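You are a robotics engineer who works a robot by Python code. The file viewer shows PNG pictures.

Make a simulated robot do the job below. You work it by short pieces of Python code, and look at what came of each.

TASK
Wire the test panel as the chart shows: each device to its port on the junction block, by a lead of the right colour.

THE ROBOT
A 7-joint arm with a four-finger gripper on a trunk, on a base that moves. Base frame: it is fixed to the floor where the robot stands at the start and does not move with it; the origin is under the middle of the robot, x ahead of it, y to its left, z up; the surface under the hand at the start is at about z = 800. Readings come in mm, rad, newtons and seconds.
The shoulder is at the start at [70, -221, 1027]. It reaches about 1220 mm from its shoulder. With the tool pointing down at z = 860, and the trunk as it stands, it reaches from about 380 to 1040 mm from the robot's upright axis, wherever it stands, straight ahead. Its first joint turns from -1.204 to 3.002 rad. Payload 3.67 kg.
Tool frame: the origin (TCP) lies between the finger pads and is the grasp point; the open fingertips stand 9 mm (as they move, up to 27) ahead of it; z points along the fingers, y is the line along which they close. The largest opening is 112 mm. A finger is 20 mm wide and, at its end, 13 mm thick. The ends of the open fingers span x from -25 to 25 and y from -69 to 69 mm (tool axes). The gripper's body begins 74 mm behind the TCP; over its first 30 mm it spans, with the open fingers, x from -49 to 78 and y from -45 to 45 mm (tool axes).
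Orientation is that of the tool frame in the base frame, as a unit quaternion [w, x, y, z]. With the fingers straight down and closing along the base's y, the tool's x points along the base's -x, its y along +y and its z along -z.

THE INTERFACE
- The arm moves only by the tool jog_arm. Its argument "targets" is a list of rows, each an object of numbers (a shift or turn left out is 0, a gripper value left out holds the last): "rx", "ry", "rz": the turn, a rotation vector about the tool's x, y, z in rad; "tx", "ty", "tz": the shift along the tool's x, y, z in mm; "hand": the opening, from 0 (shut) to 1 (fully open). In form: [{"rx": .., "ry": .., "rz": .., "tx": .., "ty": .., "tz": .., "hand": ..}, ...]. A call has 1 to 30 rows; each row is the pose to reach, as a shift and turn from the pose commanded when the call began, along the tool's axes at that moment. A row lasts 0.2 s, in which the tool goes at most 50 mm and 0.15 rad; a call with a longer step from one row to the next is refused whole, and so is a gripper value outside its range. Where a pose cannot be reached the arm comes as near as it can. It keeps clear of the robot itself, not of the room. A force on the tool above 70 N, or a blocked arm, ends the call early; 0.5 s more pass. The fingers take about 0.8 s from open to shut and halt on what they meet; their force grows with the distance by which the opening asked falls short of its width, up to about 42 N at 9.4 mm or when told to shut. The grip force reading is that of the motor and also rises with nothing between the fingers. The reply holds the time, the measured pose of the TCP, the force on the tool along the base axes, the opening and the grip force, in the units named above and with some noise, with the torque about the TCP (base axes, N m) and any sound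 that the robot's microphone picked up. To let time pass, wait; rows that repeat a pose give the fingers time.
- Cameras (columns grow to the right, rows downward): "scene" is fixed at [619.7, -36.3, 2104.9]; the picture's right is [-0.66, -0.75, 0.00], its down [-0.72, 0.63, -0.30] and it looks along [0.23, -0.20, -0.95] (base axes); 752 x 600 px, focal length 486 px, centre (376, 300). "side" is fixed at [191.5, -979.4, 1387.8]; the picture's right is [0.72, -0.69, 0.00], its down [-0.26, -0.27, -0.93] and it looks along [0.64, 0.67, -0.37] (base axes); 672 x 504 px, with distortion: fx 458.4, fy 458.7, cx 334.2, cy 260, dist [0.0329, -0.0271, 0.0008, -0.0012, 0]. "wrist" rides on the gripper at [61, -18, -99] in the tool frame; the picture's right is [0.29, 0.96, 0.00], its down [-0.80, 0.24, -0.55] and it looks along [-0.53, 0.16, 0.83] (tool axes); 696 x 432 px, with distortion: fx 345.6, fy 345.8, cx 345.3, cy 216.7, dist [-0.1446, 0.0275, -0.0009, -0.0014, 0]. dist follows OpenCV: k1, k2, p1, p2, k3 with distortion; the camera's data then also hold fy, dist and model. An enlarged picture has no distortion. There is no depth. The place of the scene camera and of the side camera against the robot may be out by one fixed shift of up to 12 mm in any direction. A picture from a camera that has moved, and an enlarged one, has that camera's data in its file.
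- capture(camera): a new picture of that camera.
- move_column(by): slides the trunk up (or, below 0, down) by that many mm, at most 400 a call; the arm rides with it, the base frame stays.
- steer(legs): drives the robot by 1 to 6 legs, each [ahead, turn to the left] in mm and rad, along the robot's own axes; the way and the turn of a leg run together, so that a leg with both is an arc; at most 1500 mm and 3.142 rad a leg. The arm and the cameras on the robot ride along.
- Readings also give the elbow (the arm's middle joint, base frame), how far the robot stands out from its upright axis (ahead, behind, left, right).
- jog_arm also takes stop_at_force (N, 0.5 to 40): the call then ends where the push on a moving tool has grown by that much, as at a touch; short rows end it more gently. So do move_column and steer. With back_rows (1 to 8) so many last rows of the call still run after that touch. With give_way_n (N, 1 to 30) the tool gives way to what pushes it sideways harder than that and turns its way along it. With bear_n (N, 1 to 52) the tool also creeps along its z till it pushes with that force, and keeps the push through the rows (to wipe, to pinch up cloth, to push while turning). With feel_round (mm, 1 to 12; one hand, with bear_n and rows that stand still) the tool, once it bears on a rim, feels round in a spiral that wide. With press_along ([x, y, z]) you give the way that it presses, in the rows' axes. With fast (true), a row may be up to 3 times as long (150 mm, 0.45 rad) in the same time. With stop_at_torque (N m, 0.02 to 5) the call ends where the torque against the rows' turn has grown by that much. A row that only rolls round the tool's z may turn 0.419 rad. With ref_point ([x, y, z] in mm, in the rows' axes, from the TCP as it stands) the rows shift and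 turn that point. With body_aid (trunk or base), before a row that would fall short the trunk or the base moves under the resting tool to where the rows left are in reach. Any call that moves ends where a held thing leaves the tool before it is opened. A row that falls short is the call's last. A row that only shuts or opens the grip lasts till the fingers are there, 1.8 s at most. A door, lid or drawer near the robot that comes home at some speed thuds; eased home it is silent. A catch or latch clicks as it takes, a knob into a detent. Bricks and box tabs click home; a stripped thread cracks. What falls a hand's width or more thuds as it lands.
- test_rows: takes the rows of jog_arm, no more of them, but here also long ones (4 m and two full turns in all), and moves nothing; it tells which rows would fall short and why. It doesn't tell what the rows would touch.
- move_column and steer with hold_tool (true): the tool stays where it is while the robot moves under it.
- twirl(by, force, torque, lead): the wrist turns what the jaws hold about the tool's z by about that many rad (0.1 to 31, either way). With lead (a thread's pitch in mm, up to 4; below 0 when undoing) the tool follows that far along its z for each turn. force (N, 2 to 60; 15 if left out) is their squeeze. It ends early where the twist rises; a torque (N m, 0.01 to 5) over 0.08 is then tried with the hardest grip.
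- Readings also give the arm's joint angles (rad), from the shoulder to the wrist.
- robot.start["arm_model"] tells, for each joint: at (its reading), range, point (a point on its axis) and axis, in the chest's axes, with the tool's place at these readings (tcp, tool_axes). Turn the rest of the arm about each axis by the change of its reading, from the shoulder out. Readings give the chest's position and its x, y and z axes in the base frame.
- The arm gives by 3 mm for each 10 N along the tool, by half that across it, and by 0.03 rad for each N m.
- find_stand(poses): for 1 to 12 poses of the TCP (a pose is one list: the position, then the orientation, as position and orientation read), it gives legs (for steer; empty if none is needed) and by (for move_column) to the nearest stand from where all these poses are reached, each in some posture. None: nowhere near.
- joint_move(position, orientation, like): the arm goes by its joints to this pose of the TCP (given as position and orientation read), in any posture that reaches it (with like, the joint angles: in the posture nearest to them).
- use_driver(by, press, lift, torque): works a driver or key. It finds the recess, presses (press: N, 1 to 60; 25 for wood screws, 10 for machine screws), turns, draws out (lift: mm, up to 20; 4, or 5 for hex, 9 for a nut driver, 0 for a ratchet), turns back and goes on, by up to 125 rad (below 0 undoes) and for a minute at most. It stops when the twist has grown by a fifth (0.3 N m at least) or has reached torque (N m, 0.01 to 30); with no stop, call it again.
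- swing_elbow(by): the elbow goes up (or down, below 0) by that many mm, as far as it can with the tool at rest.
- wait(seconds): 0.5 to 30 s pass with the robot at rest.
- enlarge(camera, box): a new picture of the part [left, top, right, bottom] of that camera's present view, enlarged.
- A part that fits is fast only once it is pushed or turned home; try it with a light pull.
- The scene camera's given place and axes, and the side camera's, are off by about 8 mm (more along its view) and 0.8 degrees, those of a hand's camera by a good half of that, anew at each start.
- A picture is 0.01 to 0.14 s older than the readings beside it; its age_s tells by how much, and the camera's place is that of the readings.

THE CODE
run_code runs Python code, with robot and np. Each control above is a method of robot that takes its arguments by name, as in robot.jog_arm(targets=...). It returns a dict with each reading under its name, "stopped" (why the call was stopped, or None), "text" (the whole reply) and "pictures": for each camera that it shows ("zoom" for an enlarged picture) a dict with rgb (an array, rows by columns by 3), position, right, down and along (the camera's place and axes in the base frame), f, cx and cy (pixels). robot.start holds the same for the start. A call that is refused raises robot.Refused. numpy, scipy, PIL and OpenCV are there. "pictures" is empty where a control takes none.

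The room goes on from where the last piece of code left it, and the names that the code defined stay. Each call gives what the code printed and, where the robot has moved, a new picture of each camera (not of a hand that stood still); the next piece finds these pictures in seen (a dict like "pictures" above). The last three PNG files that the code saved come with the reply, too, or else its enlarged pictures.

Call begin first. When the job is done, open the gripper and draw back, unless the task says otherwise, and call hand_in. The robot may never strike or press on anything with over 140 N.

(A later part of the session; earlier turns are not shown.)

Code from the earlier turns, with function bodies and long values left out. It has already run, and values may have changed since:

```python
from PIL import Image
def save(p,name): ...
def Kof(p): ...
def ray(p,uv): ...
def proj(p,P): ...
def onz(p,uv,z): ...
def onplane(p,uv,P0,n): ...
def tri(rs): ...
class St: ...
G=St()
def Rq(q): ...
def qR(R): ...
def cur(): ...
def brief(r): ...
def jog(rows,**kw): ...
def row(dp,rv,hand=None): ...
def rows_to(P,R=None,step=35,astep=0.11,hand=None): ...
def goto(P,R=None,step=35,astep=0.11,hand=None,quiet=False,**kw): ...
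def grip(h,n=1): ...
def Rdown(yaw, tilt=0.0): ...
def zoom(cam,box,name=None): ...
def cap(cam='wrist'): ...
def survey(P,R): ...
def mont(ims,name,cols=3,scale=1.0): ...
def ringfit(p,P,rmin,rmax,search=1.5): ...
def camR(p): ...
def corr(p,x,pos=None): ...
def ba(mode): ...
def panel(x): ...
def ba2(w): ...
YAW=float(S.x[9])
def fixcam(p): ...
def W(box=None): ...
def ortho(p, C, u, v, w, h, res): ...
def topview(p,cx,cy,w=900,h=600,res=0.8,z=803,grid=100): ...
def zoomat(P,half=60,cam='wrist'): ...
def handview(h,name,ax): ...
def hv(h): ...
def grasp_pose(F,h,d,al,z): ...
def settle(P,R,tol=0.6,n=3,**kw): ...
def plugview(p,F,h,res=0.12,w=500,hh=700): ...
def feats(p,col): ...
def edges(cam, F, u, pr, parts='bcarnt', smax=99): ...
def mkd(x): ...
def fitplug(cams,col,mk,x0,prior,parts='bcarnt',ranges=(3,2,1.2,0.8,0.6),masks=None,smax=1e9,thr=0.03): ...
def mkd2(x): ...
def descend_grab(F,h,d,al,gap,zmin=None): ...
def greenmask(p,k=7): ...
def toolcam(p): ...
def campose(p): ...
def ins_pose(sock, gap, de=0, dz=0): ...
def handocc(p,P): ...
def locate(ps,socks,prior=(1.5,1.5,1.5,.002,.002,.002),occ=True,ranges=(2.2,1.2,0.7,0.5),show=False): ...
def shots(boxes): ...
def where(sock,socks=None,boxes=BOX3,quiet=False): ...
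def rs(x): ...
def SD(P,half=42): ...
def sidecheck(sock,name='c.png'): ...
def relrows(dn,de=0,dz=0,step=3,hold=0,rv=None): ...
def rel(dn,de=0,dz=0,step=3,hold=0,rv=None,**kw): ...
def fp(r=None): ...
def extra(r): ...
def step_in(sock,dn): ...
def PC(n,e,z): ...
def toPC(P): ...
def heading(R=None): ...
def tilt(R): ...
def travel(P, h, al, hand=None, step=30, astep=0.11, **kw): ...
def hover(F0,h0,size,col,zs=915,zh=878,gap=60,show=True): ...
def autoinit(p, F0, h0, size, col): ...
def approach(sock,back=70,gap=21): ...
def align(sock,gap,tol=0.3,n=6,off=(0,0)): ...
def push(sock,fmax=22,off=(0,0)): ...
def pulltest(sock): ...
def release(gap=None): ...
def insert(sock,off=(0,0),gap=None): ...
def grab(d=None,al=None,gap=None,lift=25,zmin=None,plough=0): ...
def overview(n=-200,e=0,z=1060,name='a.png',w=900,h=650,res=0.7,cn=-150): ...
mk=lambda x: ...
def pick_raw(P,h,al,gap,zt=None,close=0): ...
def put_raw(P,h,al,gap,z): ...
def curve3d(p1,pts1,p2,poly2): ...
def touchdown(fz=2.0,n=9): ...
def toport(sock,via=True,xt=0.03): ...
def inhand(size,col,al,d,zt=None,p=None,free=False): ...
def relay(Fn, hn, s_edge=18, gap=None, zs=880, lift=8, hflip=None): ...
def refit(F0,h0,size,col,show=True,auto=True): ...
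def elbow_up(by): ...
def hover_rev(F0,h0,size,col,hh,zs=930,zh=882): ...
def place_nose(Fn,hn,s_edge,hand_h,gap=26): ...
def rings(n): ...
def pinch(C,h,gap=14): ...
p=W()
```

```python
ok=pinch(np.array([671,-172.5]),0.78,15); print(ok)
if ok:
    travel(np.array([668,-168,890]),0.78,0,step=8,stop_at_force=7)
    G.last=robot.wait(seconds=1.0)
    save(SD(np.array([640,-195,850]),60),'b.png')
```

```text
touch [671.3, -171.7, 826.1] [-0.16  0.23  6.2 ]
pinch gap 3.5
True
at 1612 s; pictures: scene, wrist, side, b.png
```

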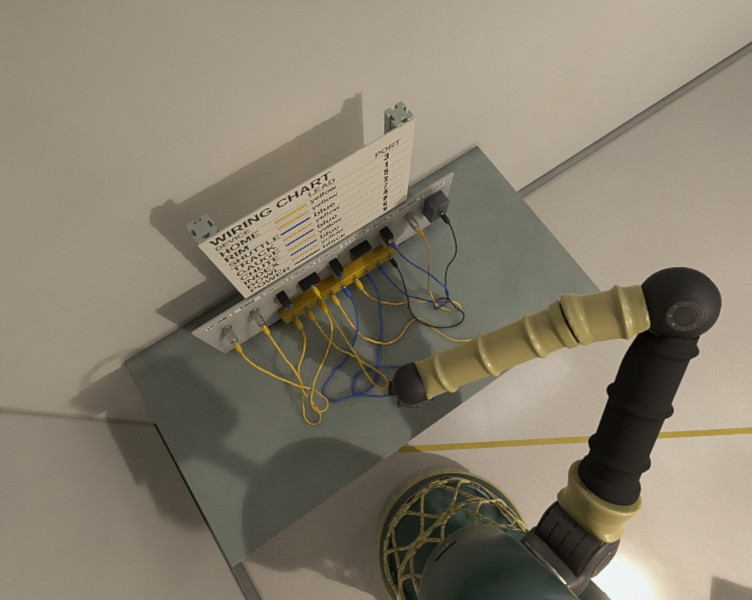

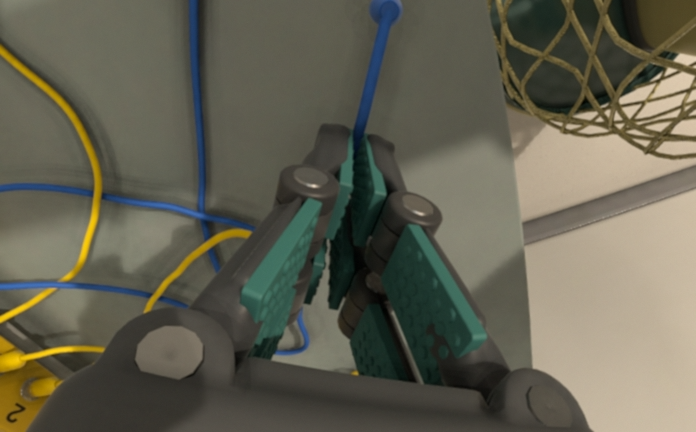

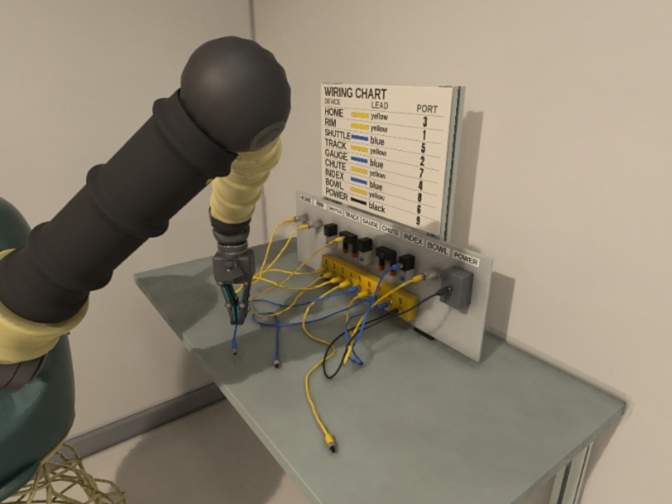

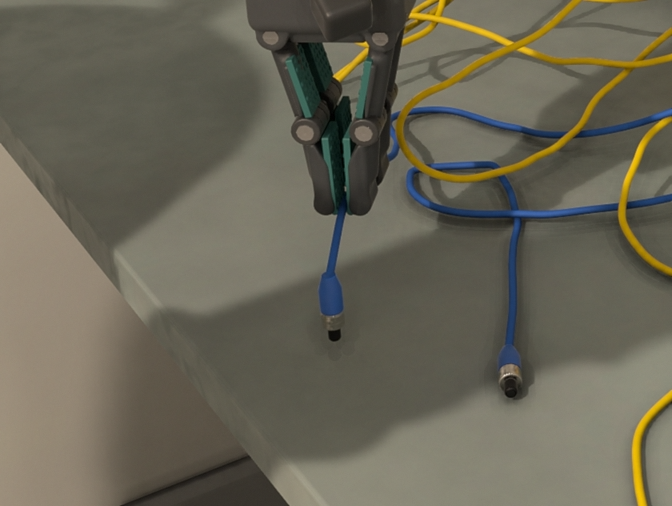

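```python
for P,hh in [((645,-90,900),0.3),((640,0,900),-0.3),((660,95,900),-0.85),((690,165,900),-1.22)]:
    travel(np.array(P),hh,0,step=12,astep=0.09,stop_at_force=7); print(fp(),G.last['finger_gap'],G.last['joint angles'][6])
G.last=robot.wait(seconds=1.0)
save(SD(np.array([690,170,850]),70),'b.png')
```

```text
[ 1.2   0.05 -0.8 ] 3.6 0.949
[-0.16  0.48  0.3 ] 3.6 1.503
[ 0.02 -0.2  -0.3 ] 3.6 1.923
[-0.09 -0.11 -0.2 ] 3.6 2.185
at 1632 s; pictures: scene, wrist, side, b.png
```

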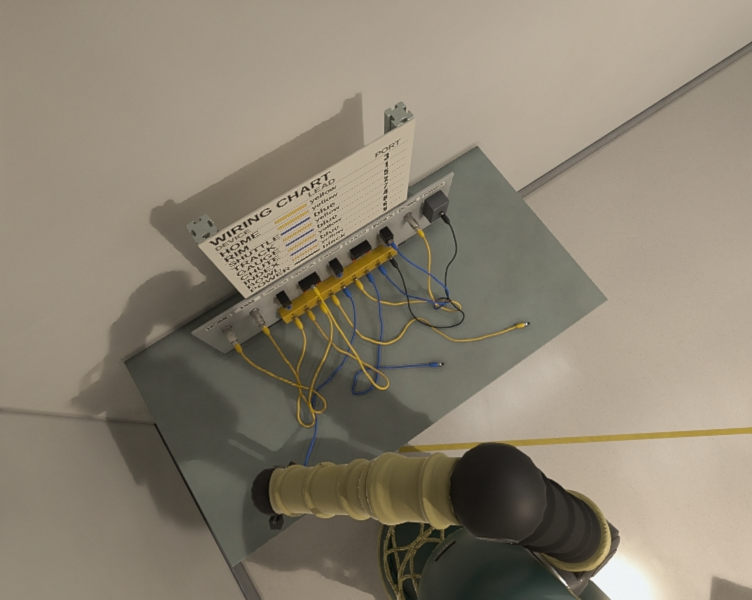

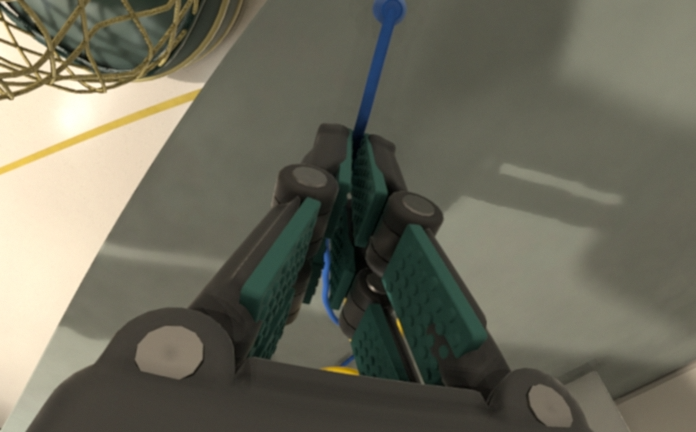

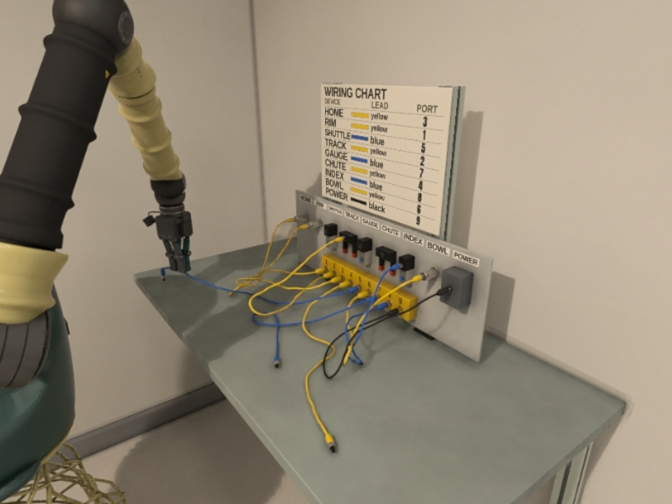

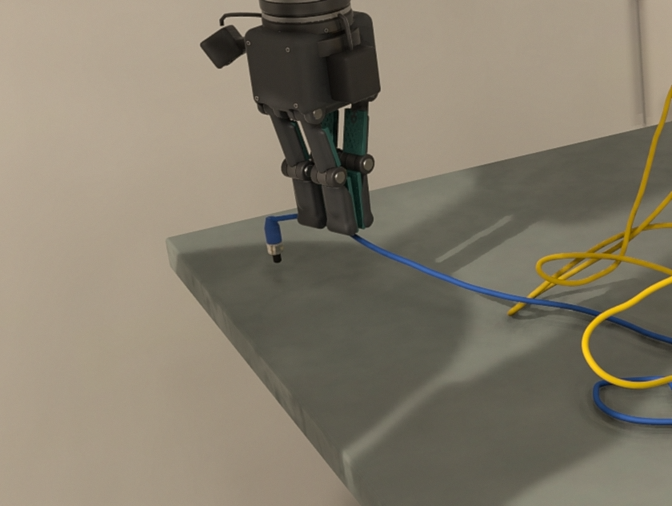

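```python
hh=-1.22; P0=np.array([688,172,0.])
for s,z in [(0,872),(6,867),(16,864),(28,857),(40,846),(50,836)]:
    Q=P0+hv(hh)*s; Q[2]=z; travel(Q,hh,0,step=4,stop_at_force=7)
G.last=robot.wait(seconds=0.6)
save(SD(np.array([690,170,820]),60),'b.png')
```

```text
at 1642 s; pictures: scene, wrist, side, b.png
```

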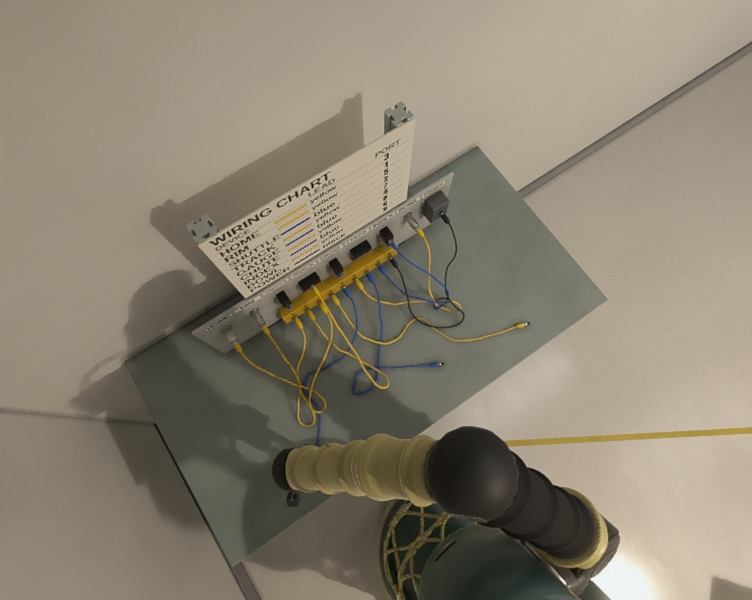

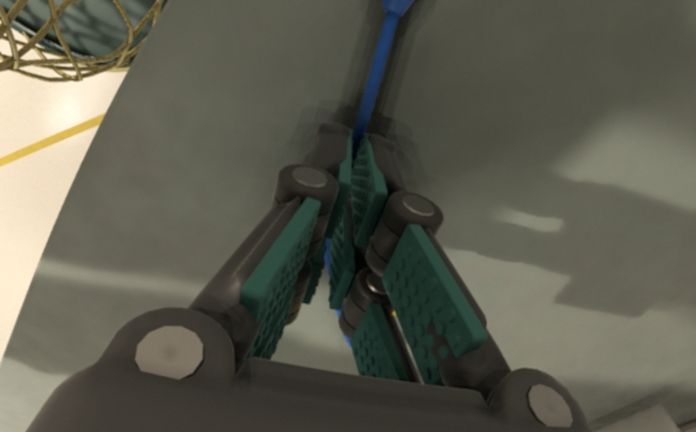

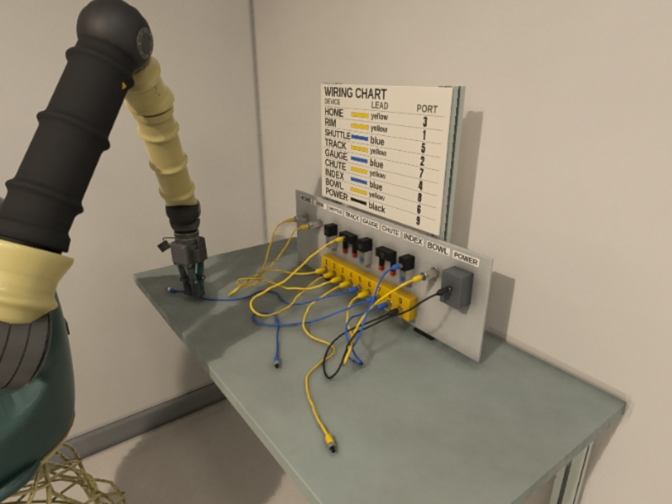

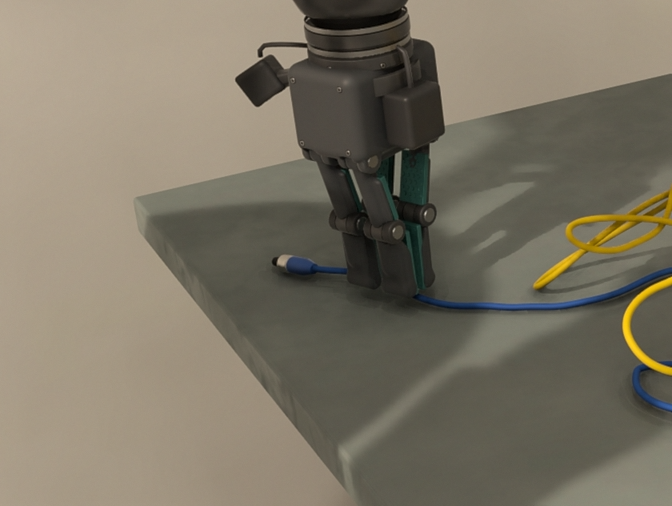

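```python
Q=P0+hv(hh)*55; Q[2]=829; travel(Q,hh,0,step=3,stop_at_force=7)
grip(20/112); travel(np.r_[Q[:2],925],hh,0,step=12)
Fn=Q-hv(hh)*(68+30); print(Fn)
travel(np.r_[Fn[:2]+hv(hh)[:2]*35,930],hh+np.pi,0.05,hand=60/112)
hover(Fn,hh+np.pi,'S','b')
```

```text
[673.22 212.38 829.  ]
plug [672.73 213.33 806.  ] heading 1.895 (49, 62, 0.103) J [2.121, 0.169, 1.21, 1.991, -1.127, -1.094, -0.3]
at 1655 s; pictures: scene, wrist, side, c.png
```

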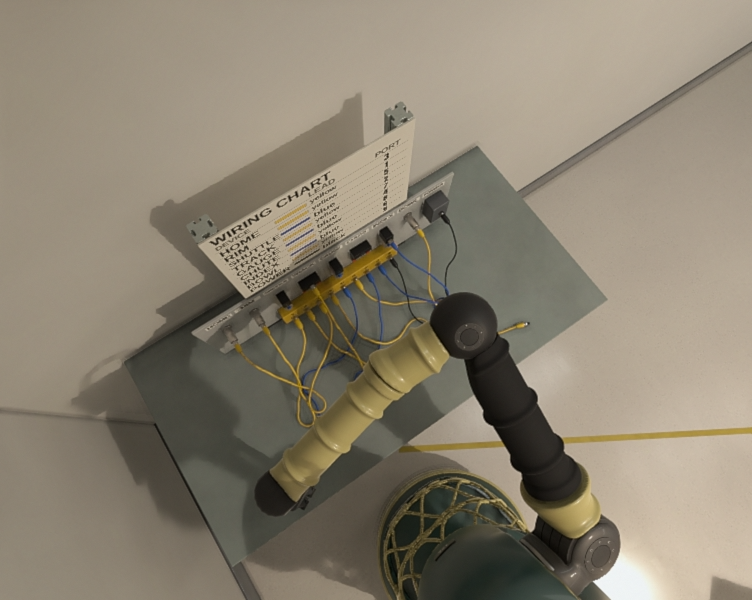

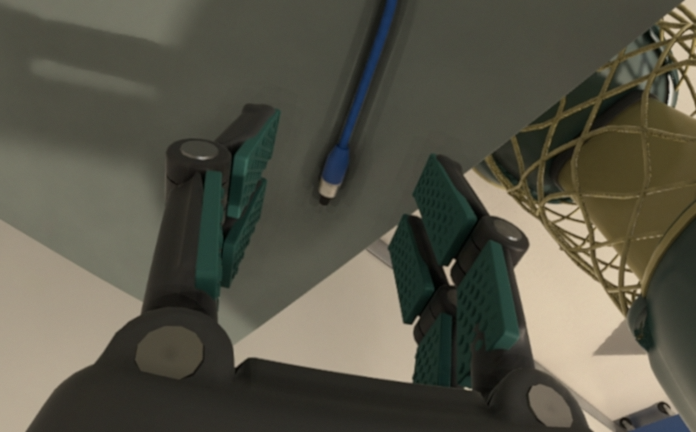

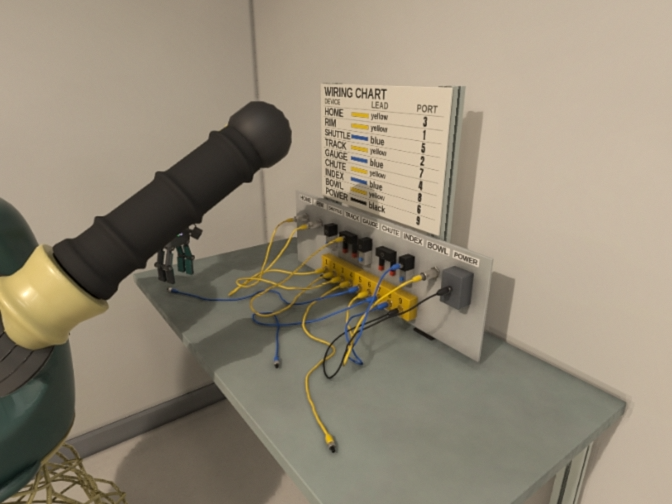

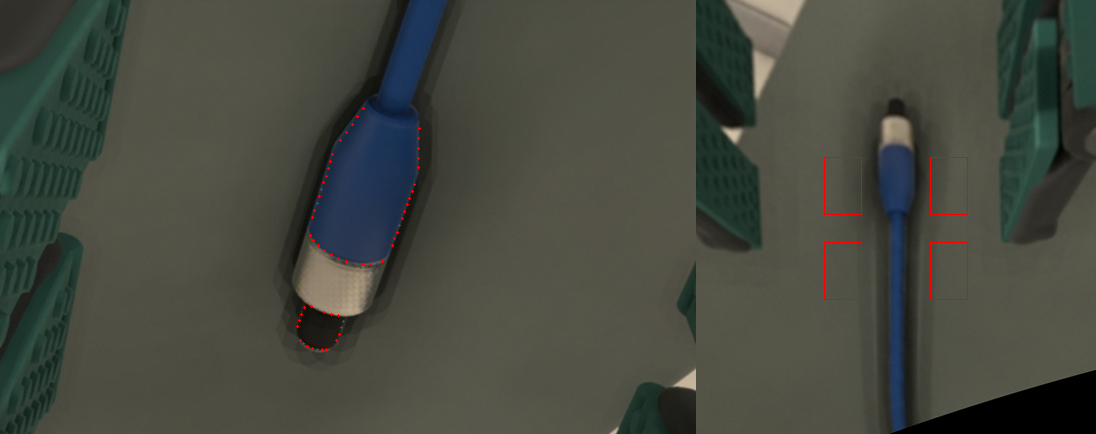

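```python
ok=grab(); print(ok,G.Ft,G.ut)
if ok and G.last['finger_gap']>10.5:
    for P,hh in [((660,110,890),1.9),((640,20,930),1.7),((640,-50,980),1.2)]:
        travel(np.array(P),hh,0.05,step=14,astep=0.09,stop_at_force=8); print(fp(),G.last['finger_gap'])
```

```text
touch [ 0.37 -0.99  1.38] [ 0.59 -0.51  4.58]
gap 12.0 41.6 []
inhand d 10.0 y -0.39 (19, 62, 0.152) F [-35.01  -0.39  23.75]
True [-35.01  -0.39  23.75] [-1.    0.02  0.05]
[-0.73 -0.59 -0.4 ] 12.0
[-1.1  -0.03  0.1 ] 12.0
[ 0.16  0.32 -0.3 ] 12.0
at 1677 s; pictures: scene, wrist, side, a.png
```

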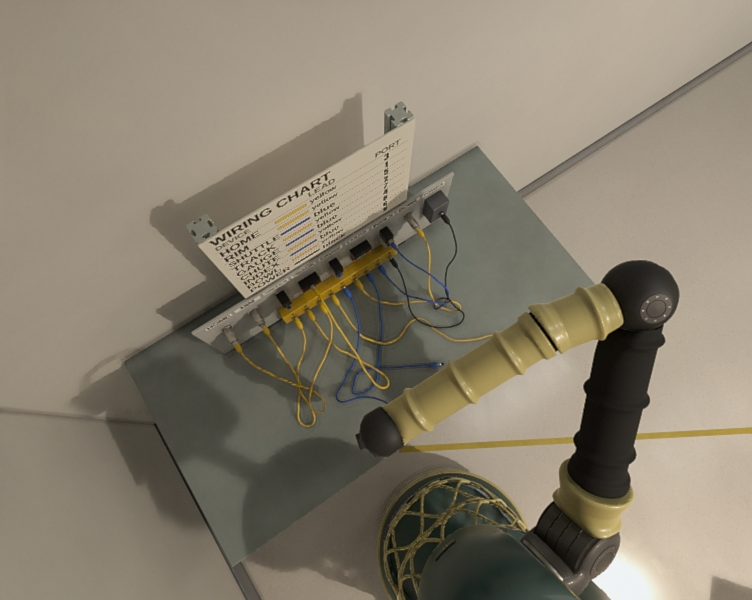

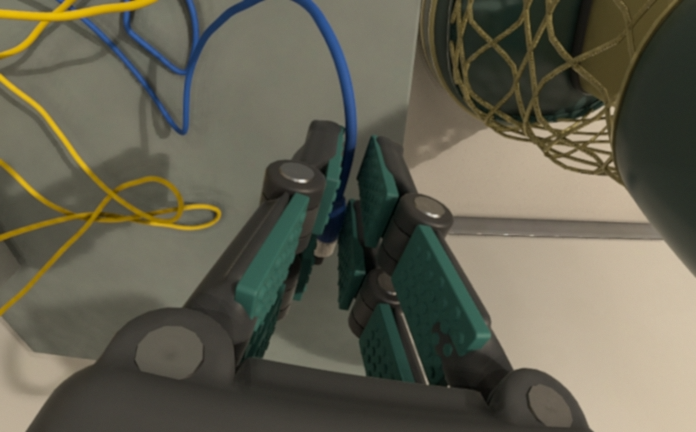

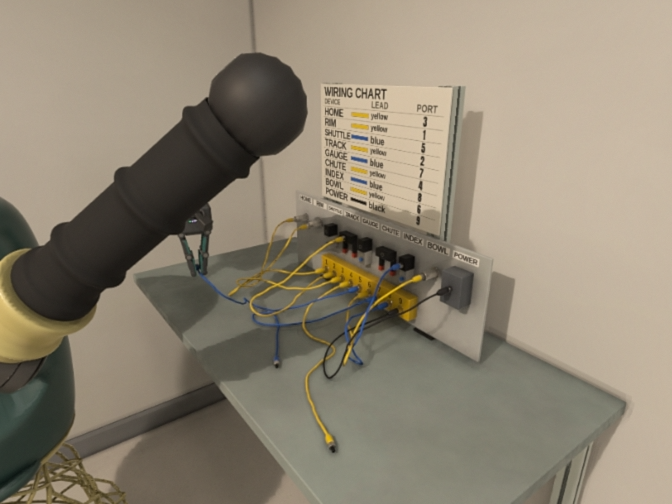

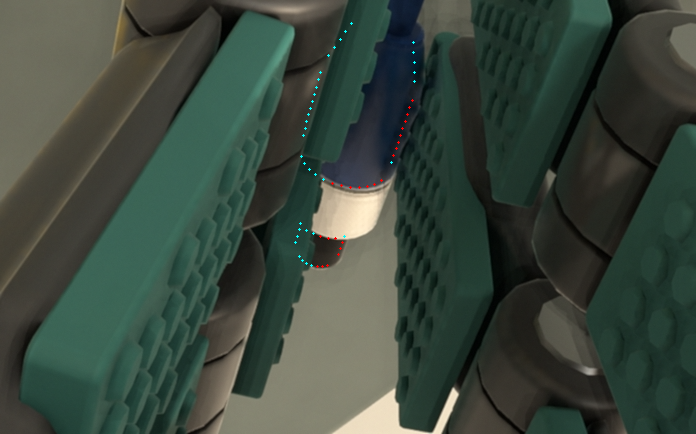

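```python
travel(np.array([700,-45,1050]),0.4,0.05,step=14,astep=0.09,stop_at_force=8); print(fp())
travel(PC(-170,150,1040),YAW,0.05,step=14,astep=0.09,stop_at_force=8); print(fp())
e=approach('SHUTTLE'); print(e); sidecheck('SHUTTLE','c.png')
```

```text
[ 0.69  0.09 -0.4 ]
[-1.03 -0.63  0.9 ]
ring n, tip e, tip z: [-21.72  -0.37  -0.14] dir [0.023, 0.001] corr [ 0.09 -1.12  0.2 ] {'GAUGE': 43}
[-21.72  -0.37  -0.14]
at 1694 s; pictures: scene, wrist, side, c.png
```

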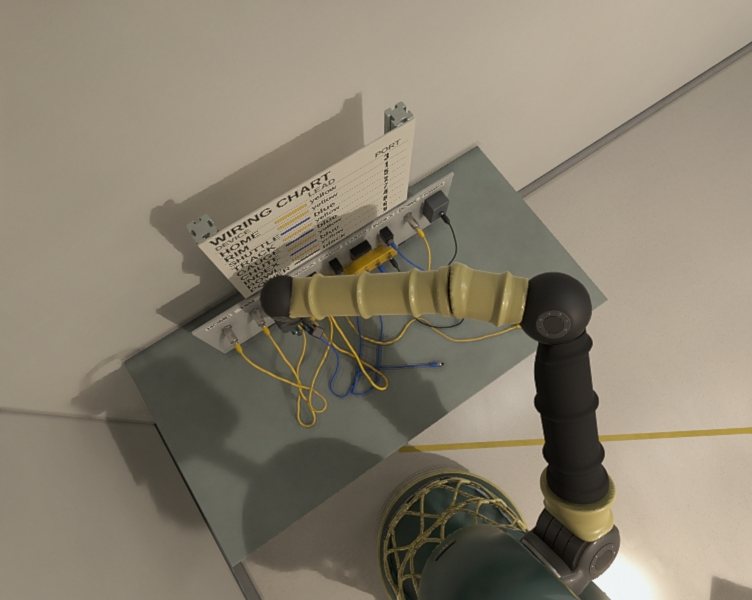

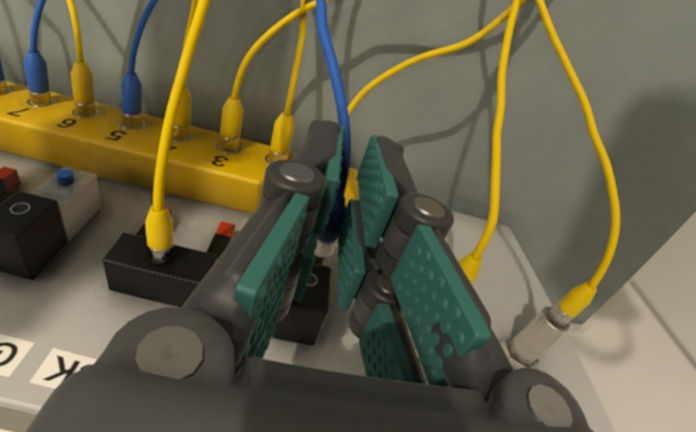

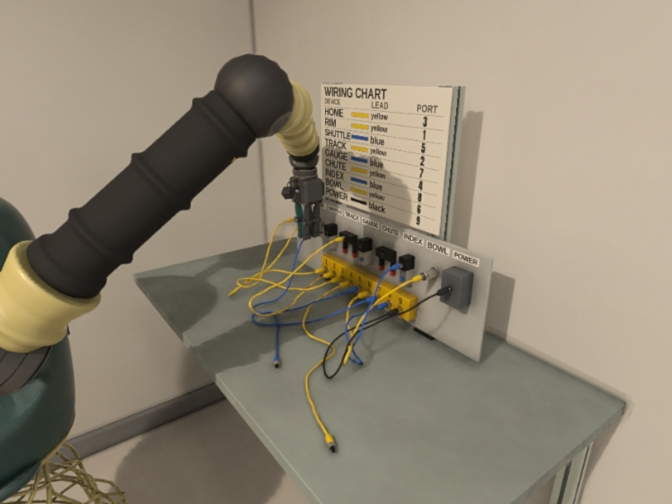

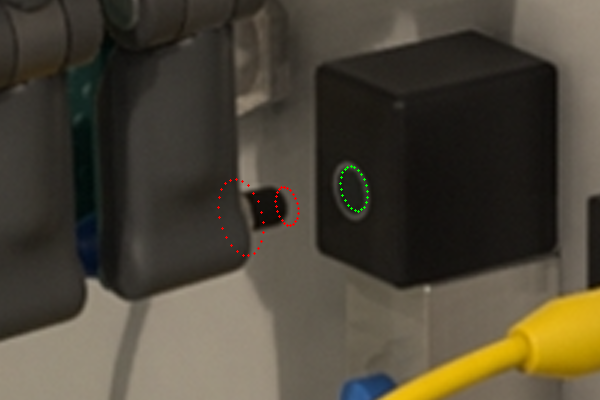

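```python
insert('SHUTTLE'); print(G.done)
```

```text
aligned [-11.74  -0.2    0.26]
F [ 0.3 -0.2 -0.6] e [-8.8  0.5  1. ] 
F [-2.9  0.3 -1.2] e [-7.  -0.4  0.1] 
F [-5.2  0.9  0.4] e [-5.5 -0.6 -1. ] 
F [-11.4  -1.    0.3] e [-3.5  0.2 -0.5] 
F [-8.7  0.1  0.2] e [ 0.9  0.2 -0.3] ['heard: snap']
F [-8.7  0.1  0.2] e [ 0.9  0.2 -0.3] ['heard: snap']
pull [6.9  0.01 0.6 ] moved -0.08 ring 0.83 []
['6', 'BOWL', '1', 'RIM', '9', '8', 'POWER', '7', '4', 'INDEX', '5', '2', '3', 'HOME', 'TRACK', 'SHUTTLE']
at 1713 s; pictures: scene, wrist, side, c.png
```

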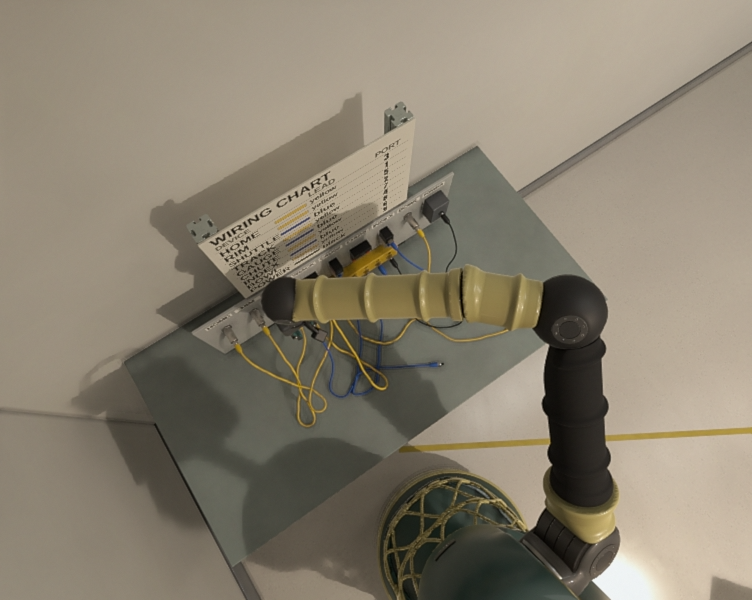

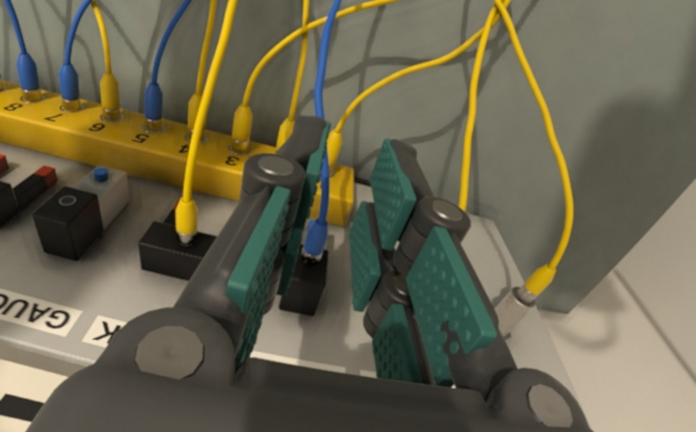

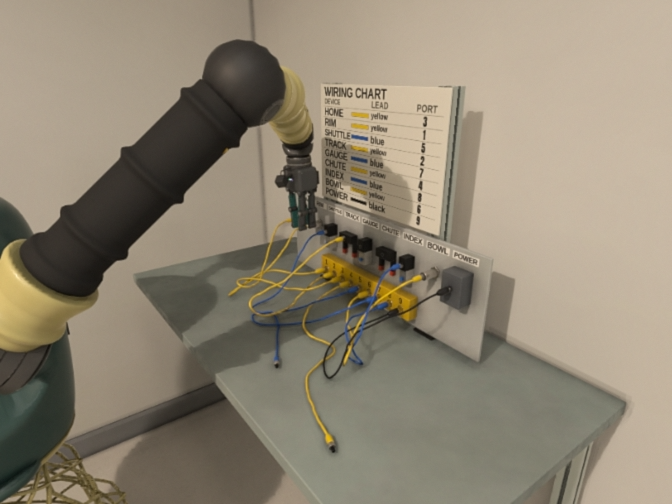

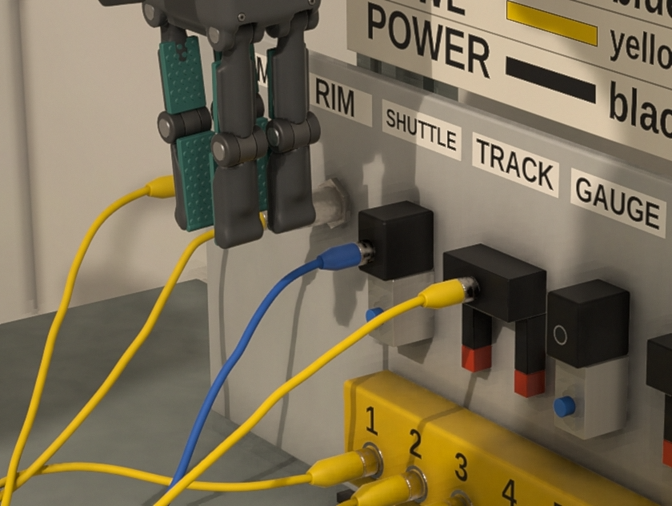

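```python
travel(PC(-150,150,1070),YAW,0.05,step=15,stop_at_force=8)
p=overview(-320,-90,1060,name='a.png',cn=-250,res=0.65)
print(G.last['joint angles'],G.last['elbow'])
save(SD(np.array([760,-230,810]),110),'b.png')
```

```text
[2.752, 0.925, 0.686, 2.114, -0.75, -1.578, 0.953] [376.3, -623.2, 1321.6]
at 1720 s; pictures: scene, wrist, side, a.png, b.png
```

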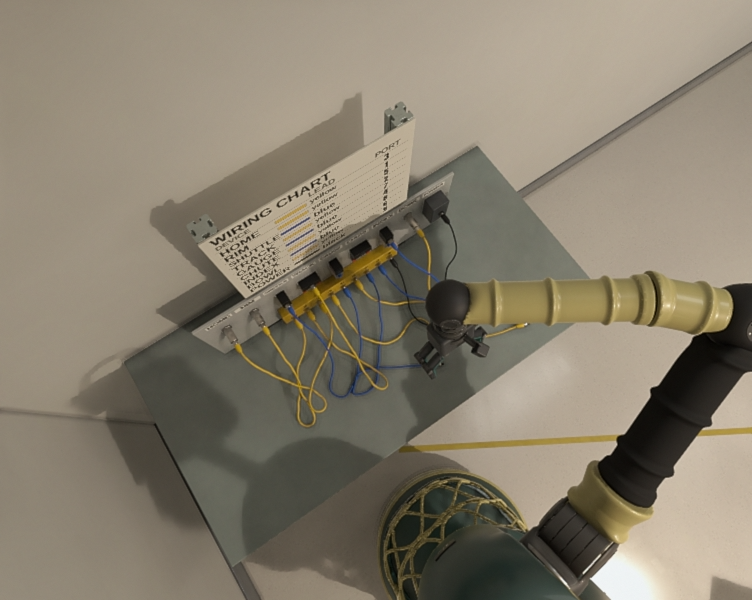

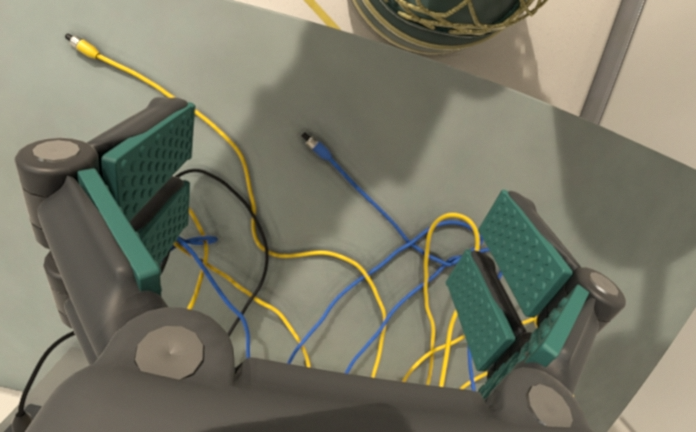

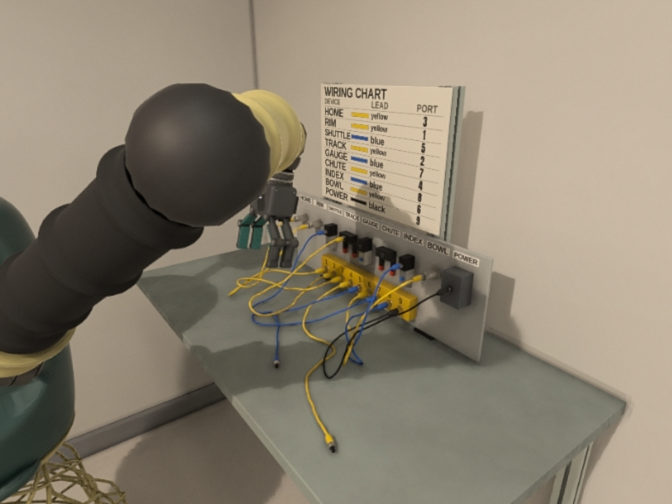

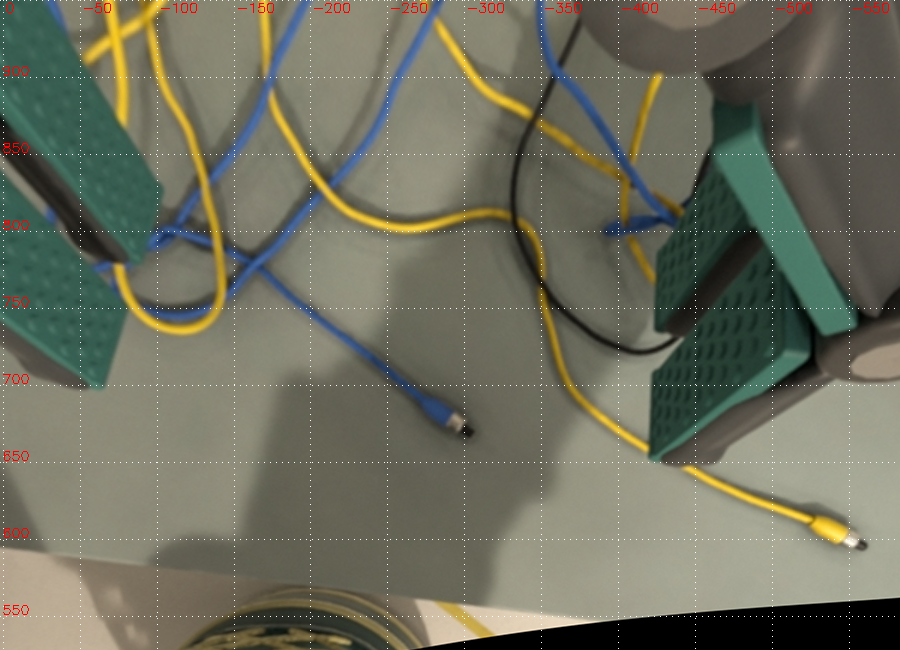

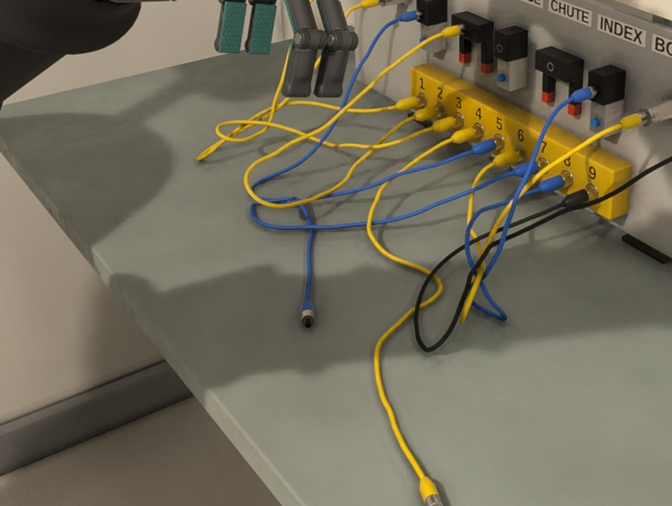

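```python
travel(np.array([690,-280,1030]),-0.6,0.05,hand=60/112)
elbow_up(130)
travel(np.array([694,-268,990]),-1.5,0.05); print(G.last['joint angles'],G.last['elbow'])
travel(np.array([694,-268,950]),-2.2,0.05); print(G.last['joint angles'],G.last['elbow'])
```

```text
elbow [333.3, -571.4, 1396.0] [2.953, 0.766, 0.421, 2.224, -0.894, -1.216, 1.389] []
[2.721, 0.908, 0.654, 2.241, -1.044, -1.349, 2.456] [392.6, -618.1, 1315.6]
[2.829, 0.691, 0.367, 2.258, -0.923, -1.068, 3.005] [385.9, -543.4, 1400.6]
at 1727 s; pictures: scene, wrist, side
```

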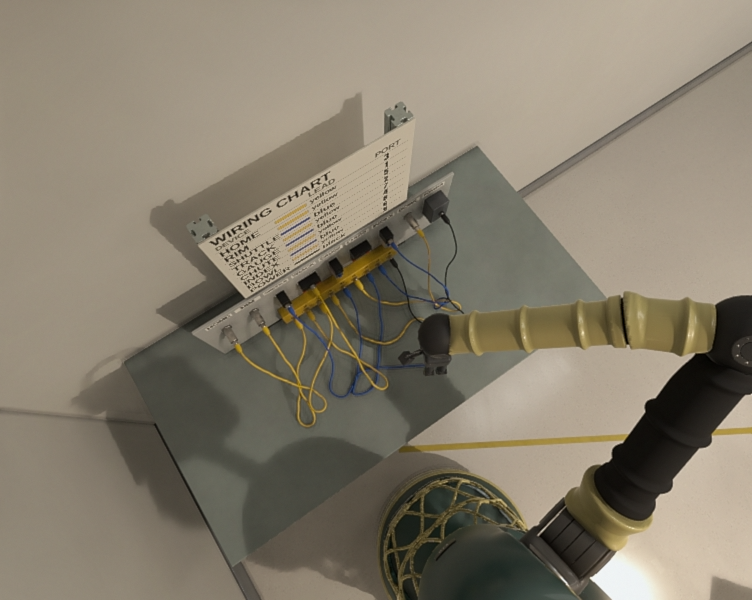

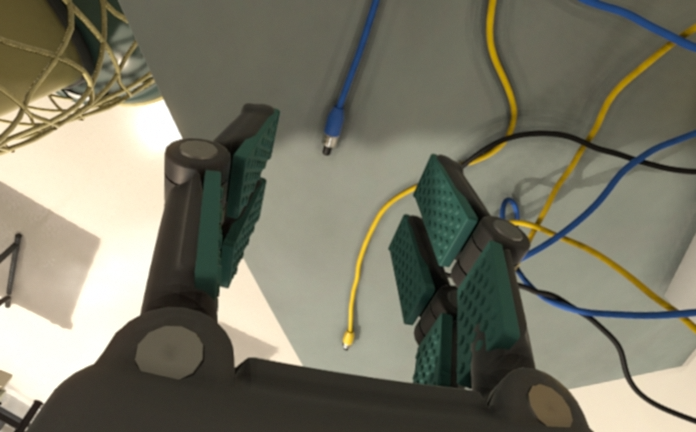

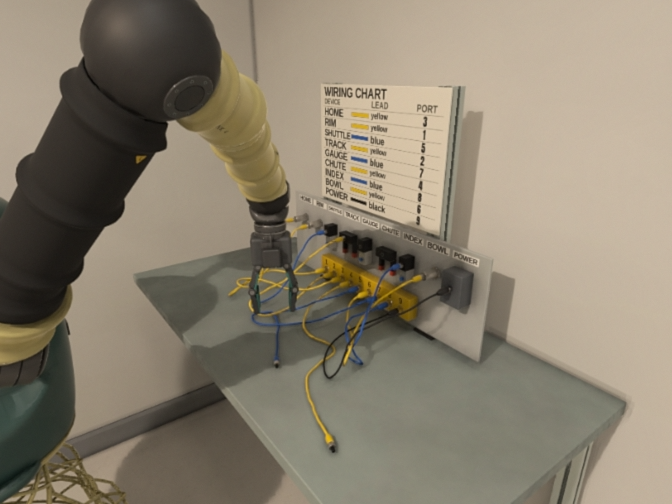

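```python
hover(np.array([673,-296]),-2.22,'S','b'); print(G.last['elbow'])
```

```text
plug [ 672.01 -298.27  806.  ] heading -2.179 (61, 62, 0.11) J [2.761, 0.559, 0.239, 2.297, -0.93, -0.836, 3.012]
[427.4, -489.9, 1424.7]
at 1730 s; pictures: scene, wrist, side, c.png
```

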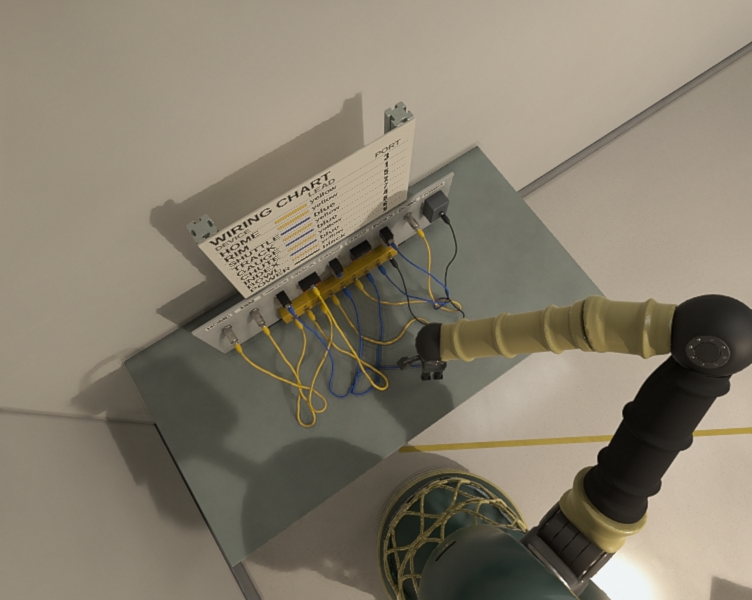

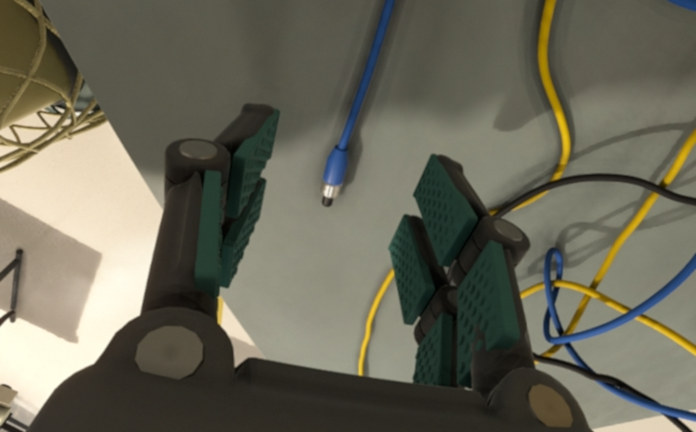

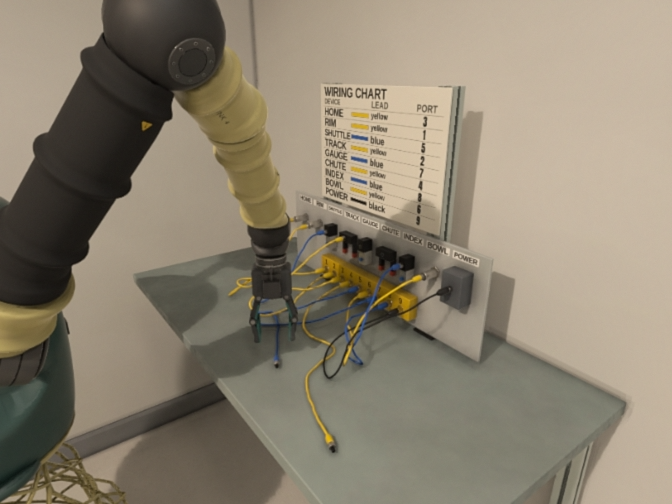

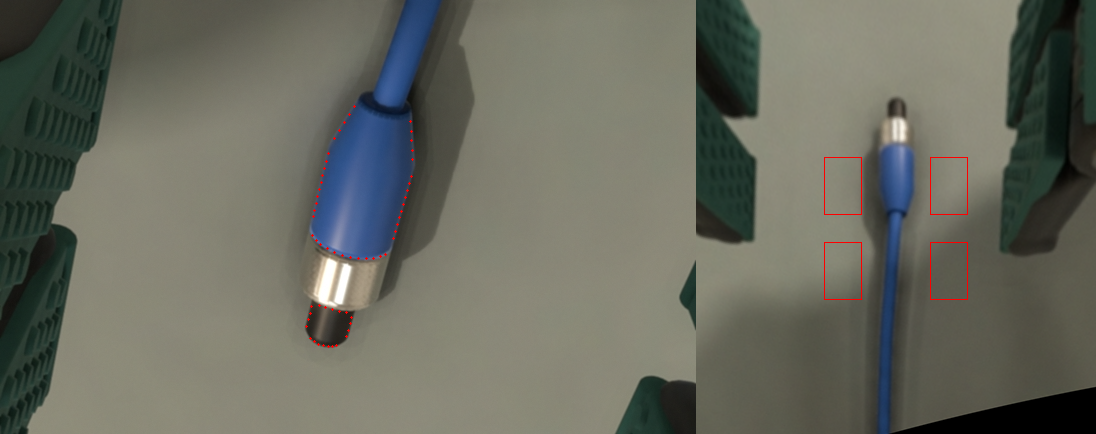

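```python
ok=grab(); print(ok,G.Ft,G.ut,G.last['joint angles'])
```

```text
touch [ 0.81 -0.1   0.28] [-0.31  0.97  3.12]
gap 11.7 41.9 []
inhand d 9.7 y 0.22 (25, 62, 0.139) F [-34.73   0.22  23.73]
True [-34.73   0.22  23.73] [-1.    0.    0.05] [2.761, 0.25, 0.045, 2.304, -0.571, -0.565, 2.63]
at 1739 s; pictures: scene, wrist, side, a.png
```

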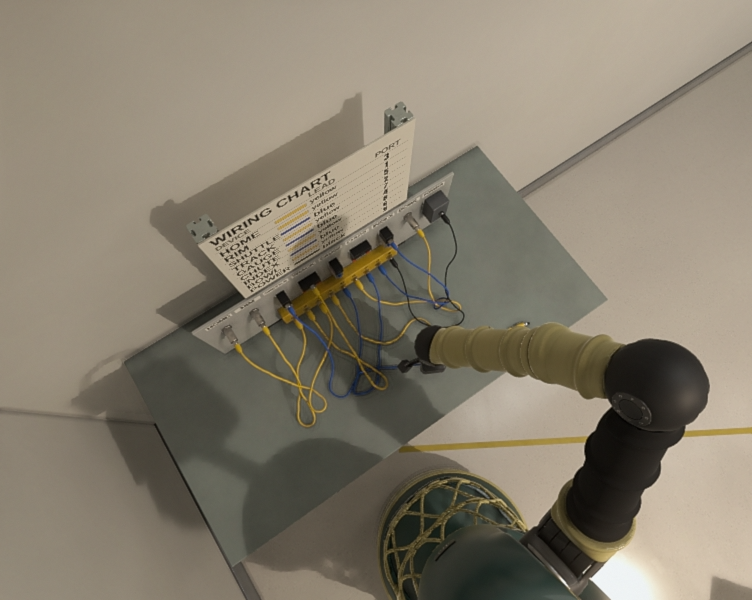

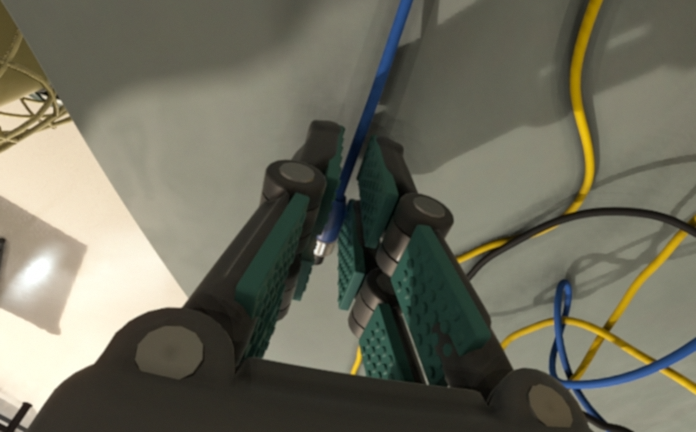

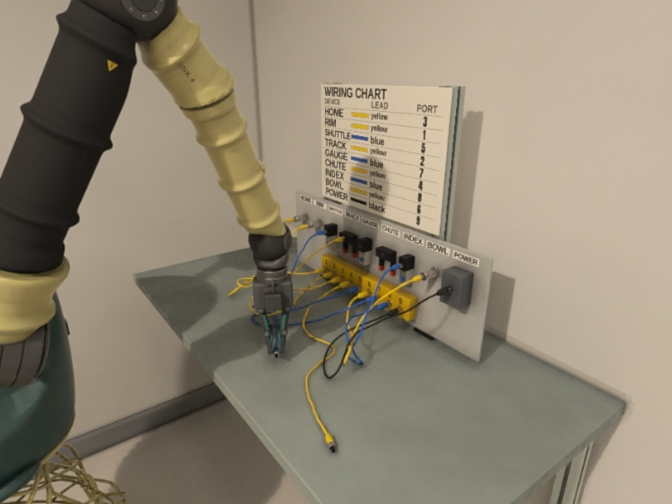

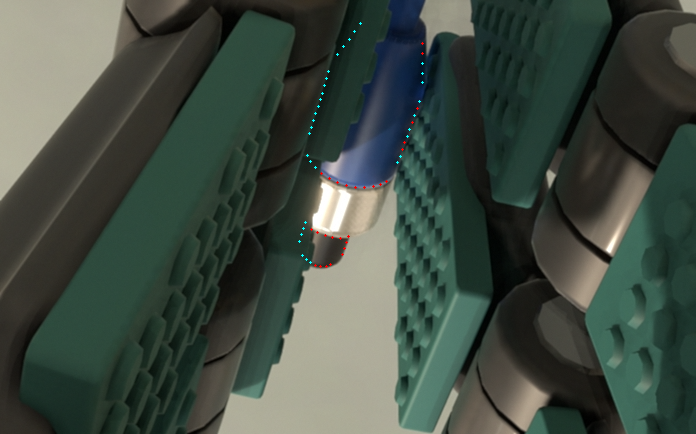

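```python
for P,hh in [((670,-290,930),-1.8),((670,-300,1010),-1.2),((700,-270,1060),-0.5)]:
    travel(np.array(P),hh,0.05,step=14,astep=0.09,stop_at_force=8); print(fp(),G.last['finger_gap'])
save(SD(np.array([780,-200,900]),130),'b.png')
```

```text
[-0.15  0.38 -1.  ] 11.7
[-0.29 -0.14 -0.2 ] 11.7
[ 0.62 -0.93 -1.1 ] 11.7
at 1750 s; pictures: scene, wrist, side, b.png
```

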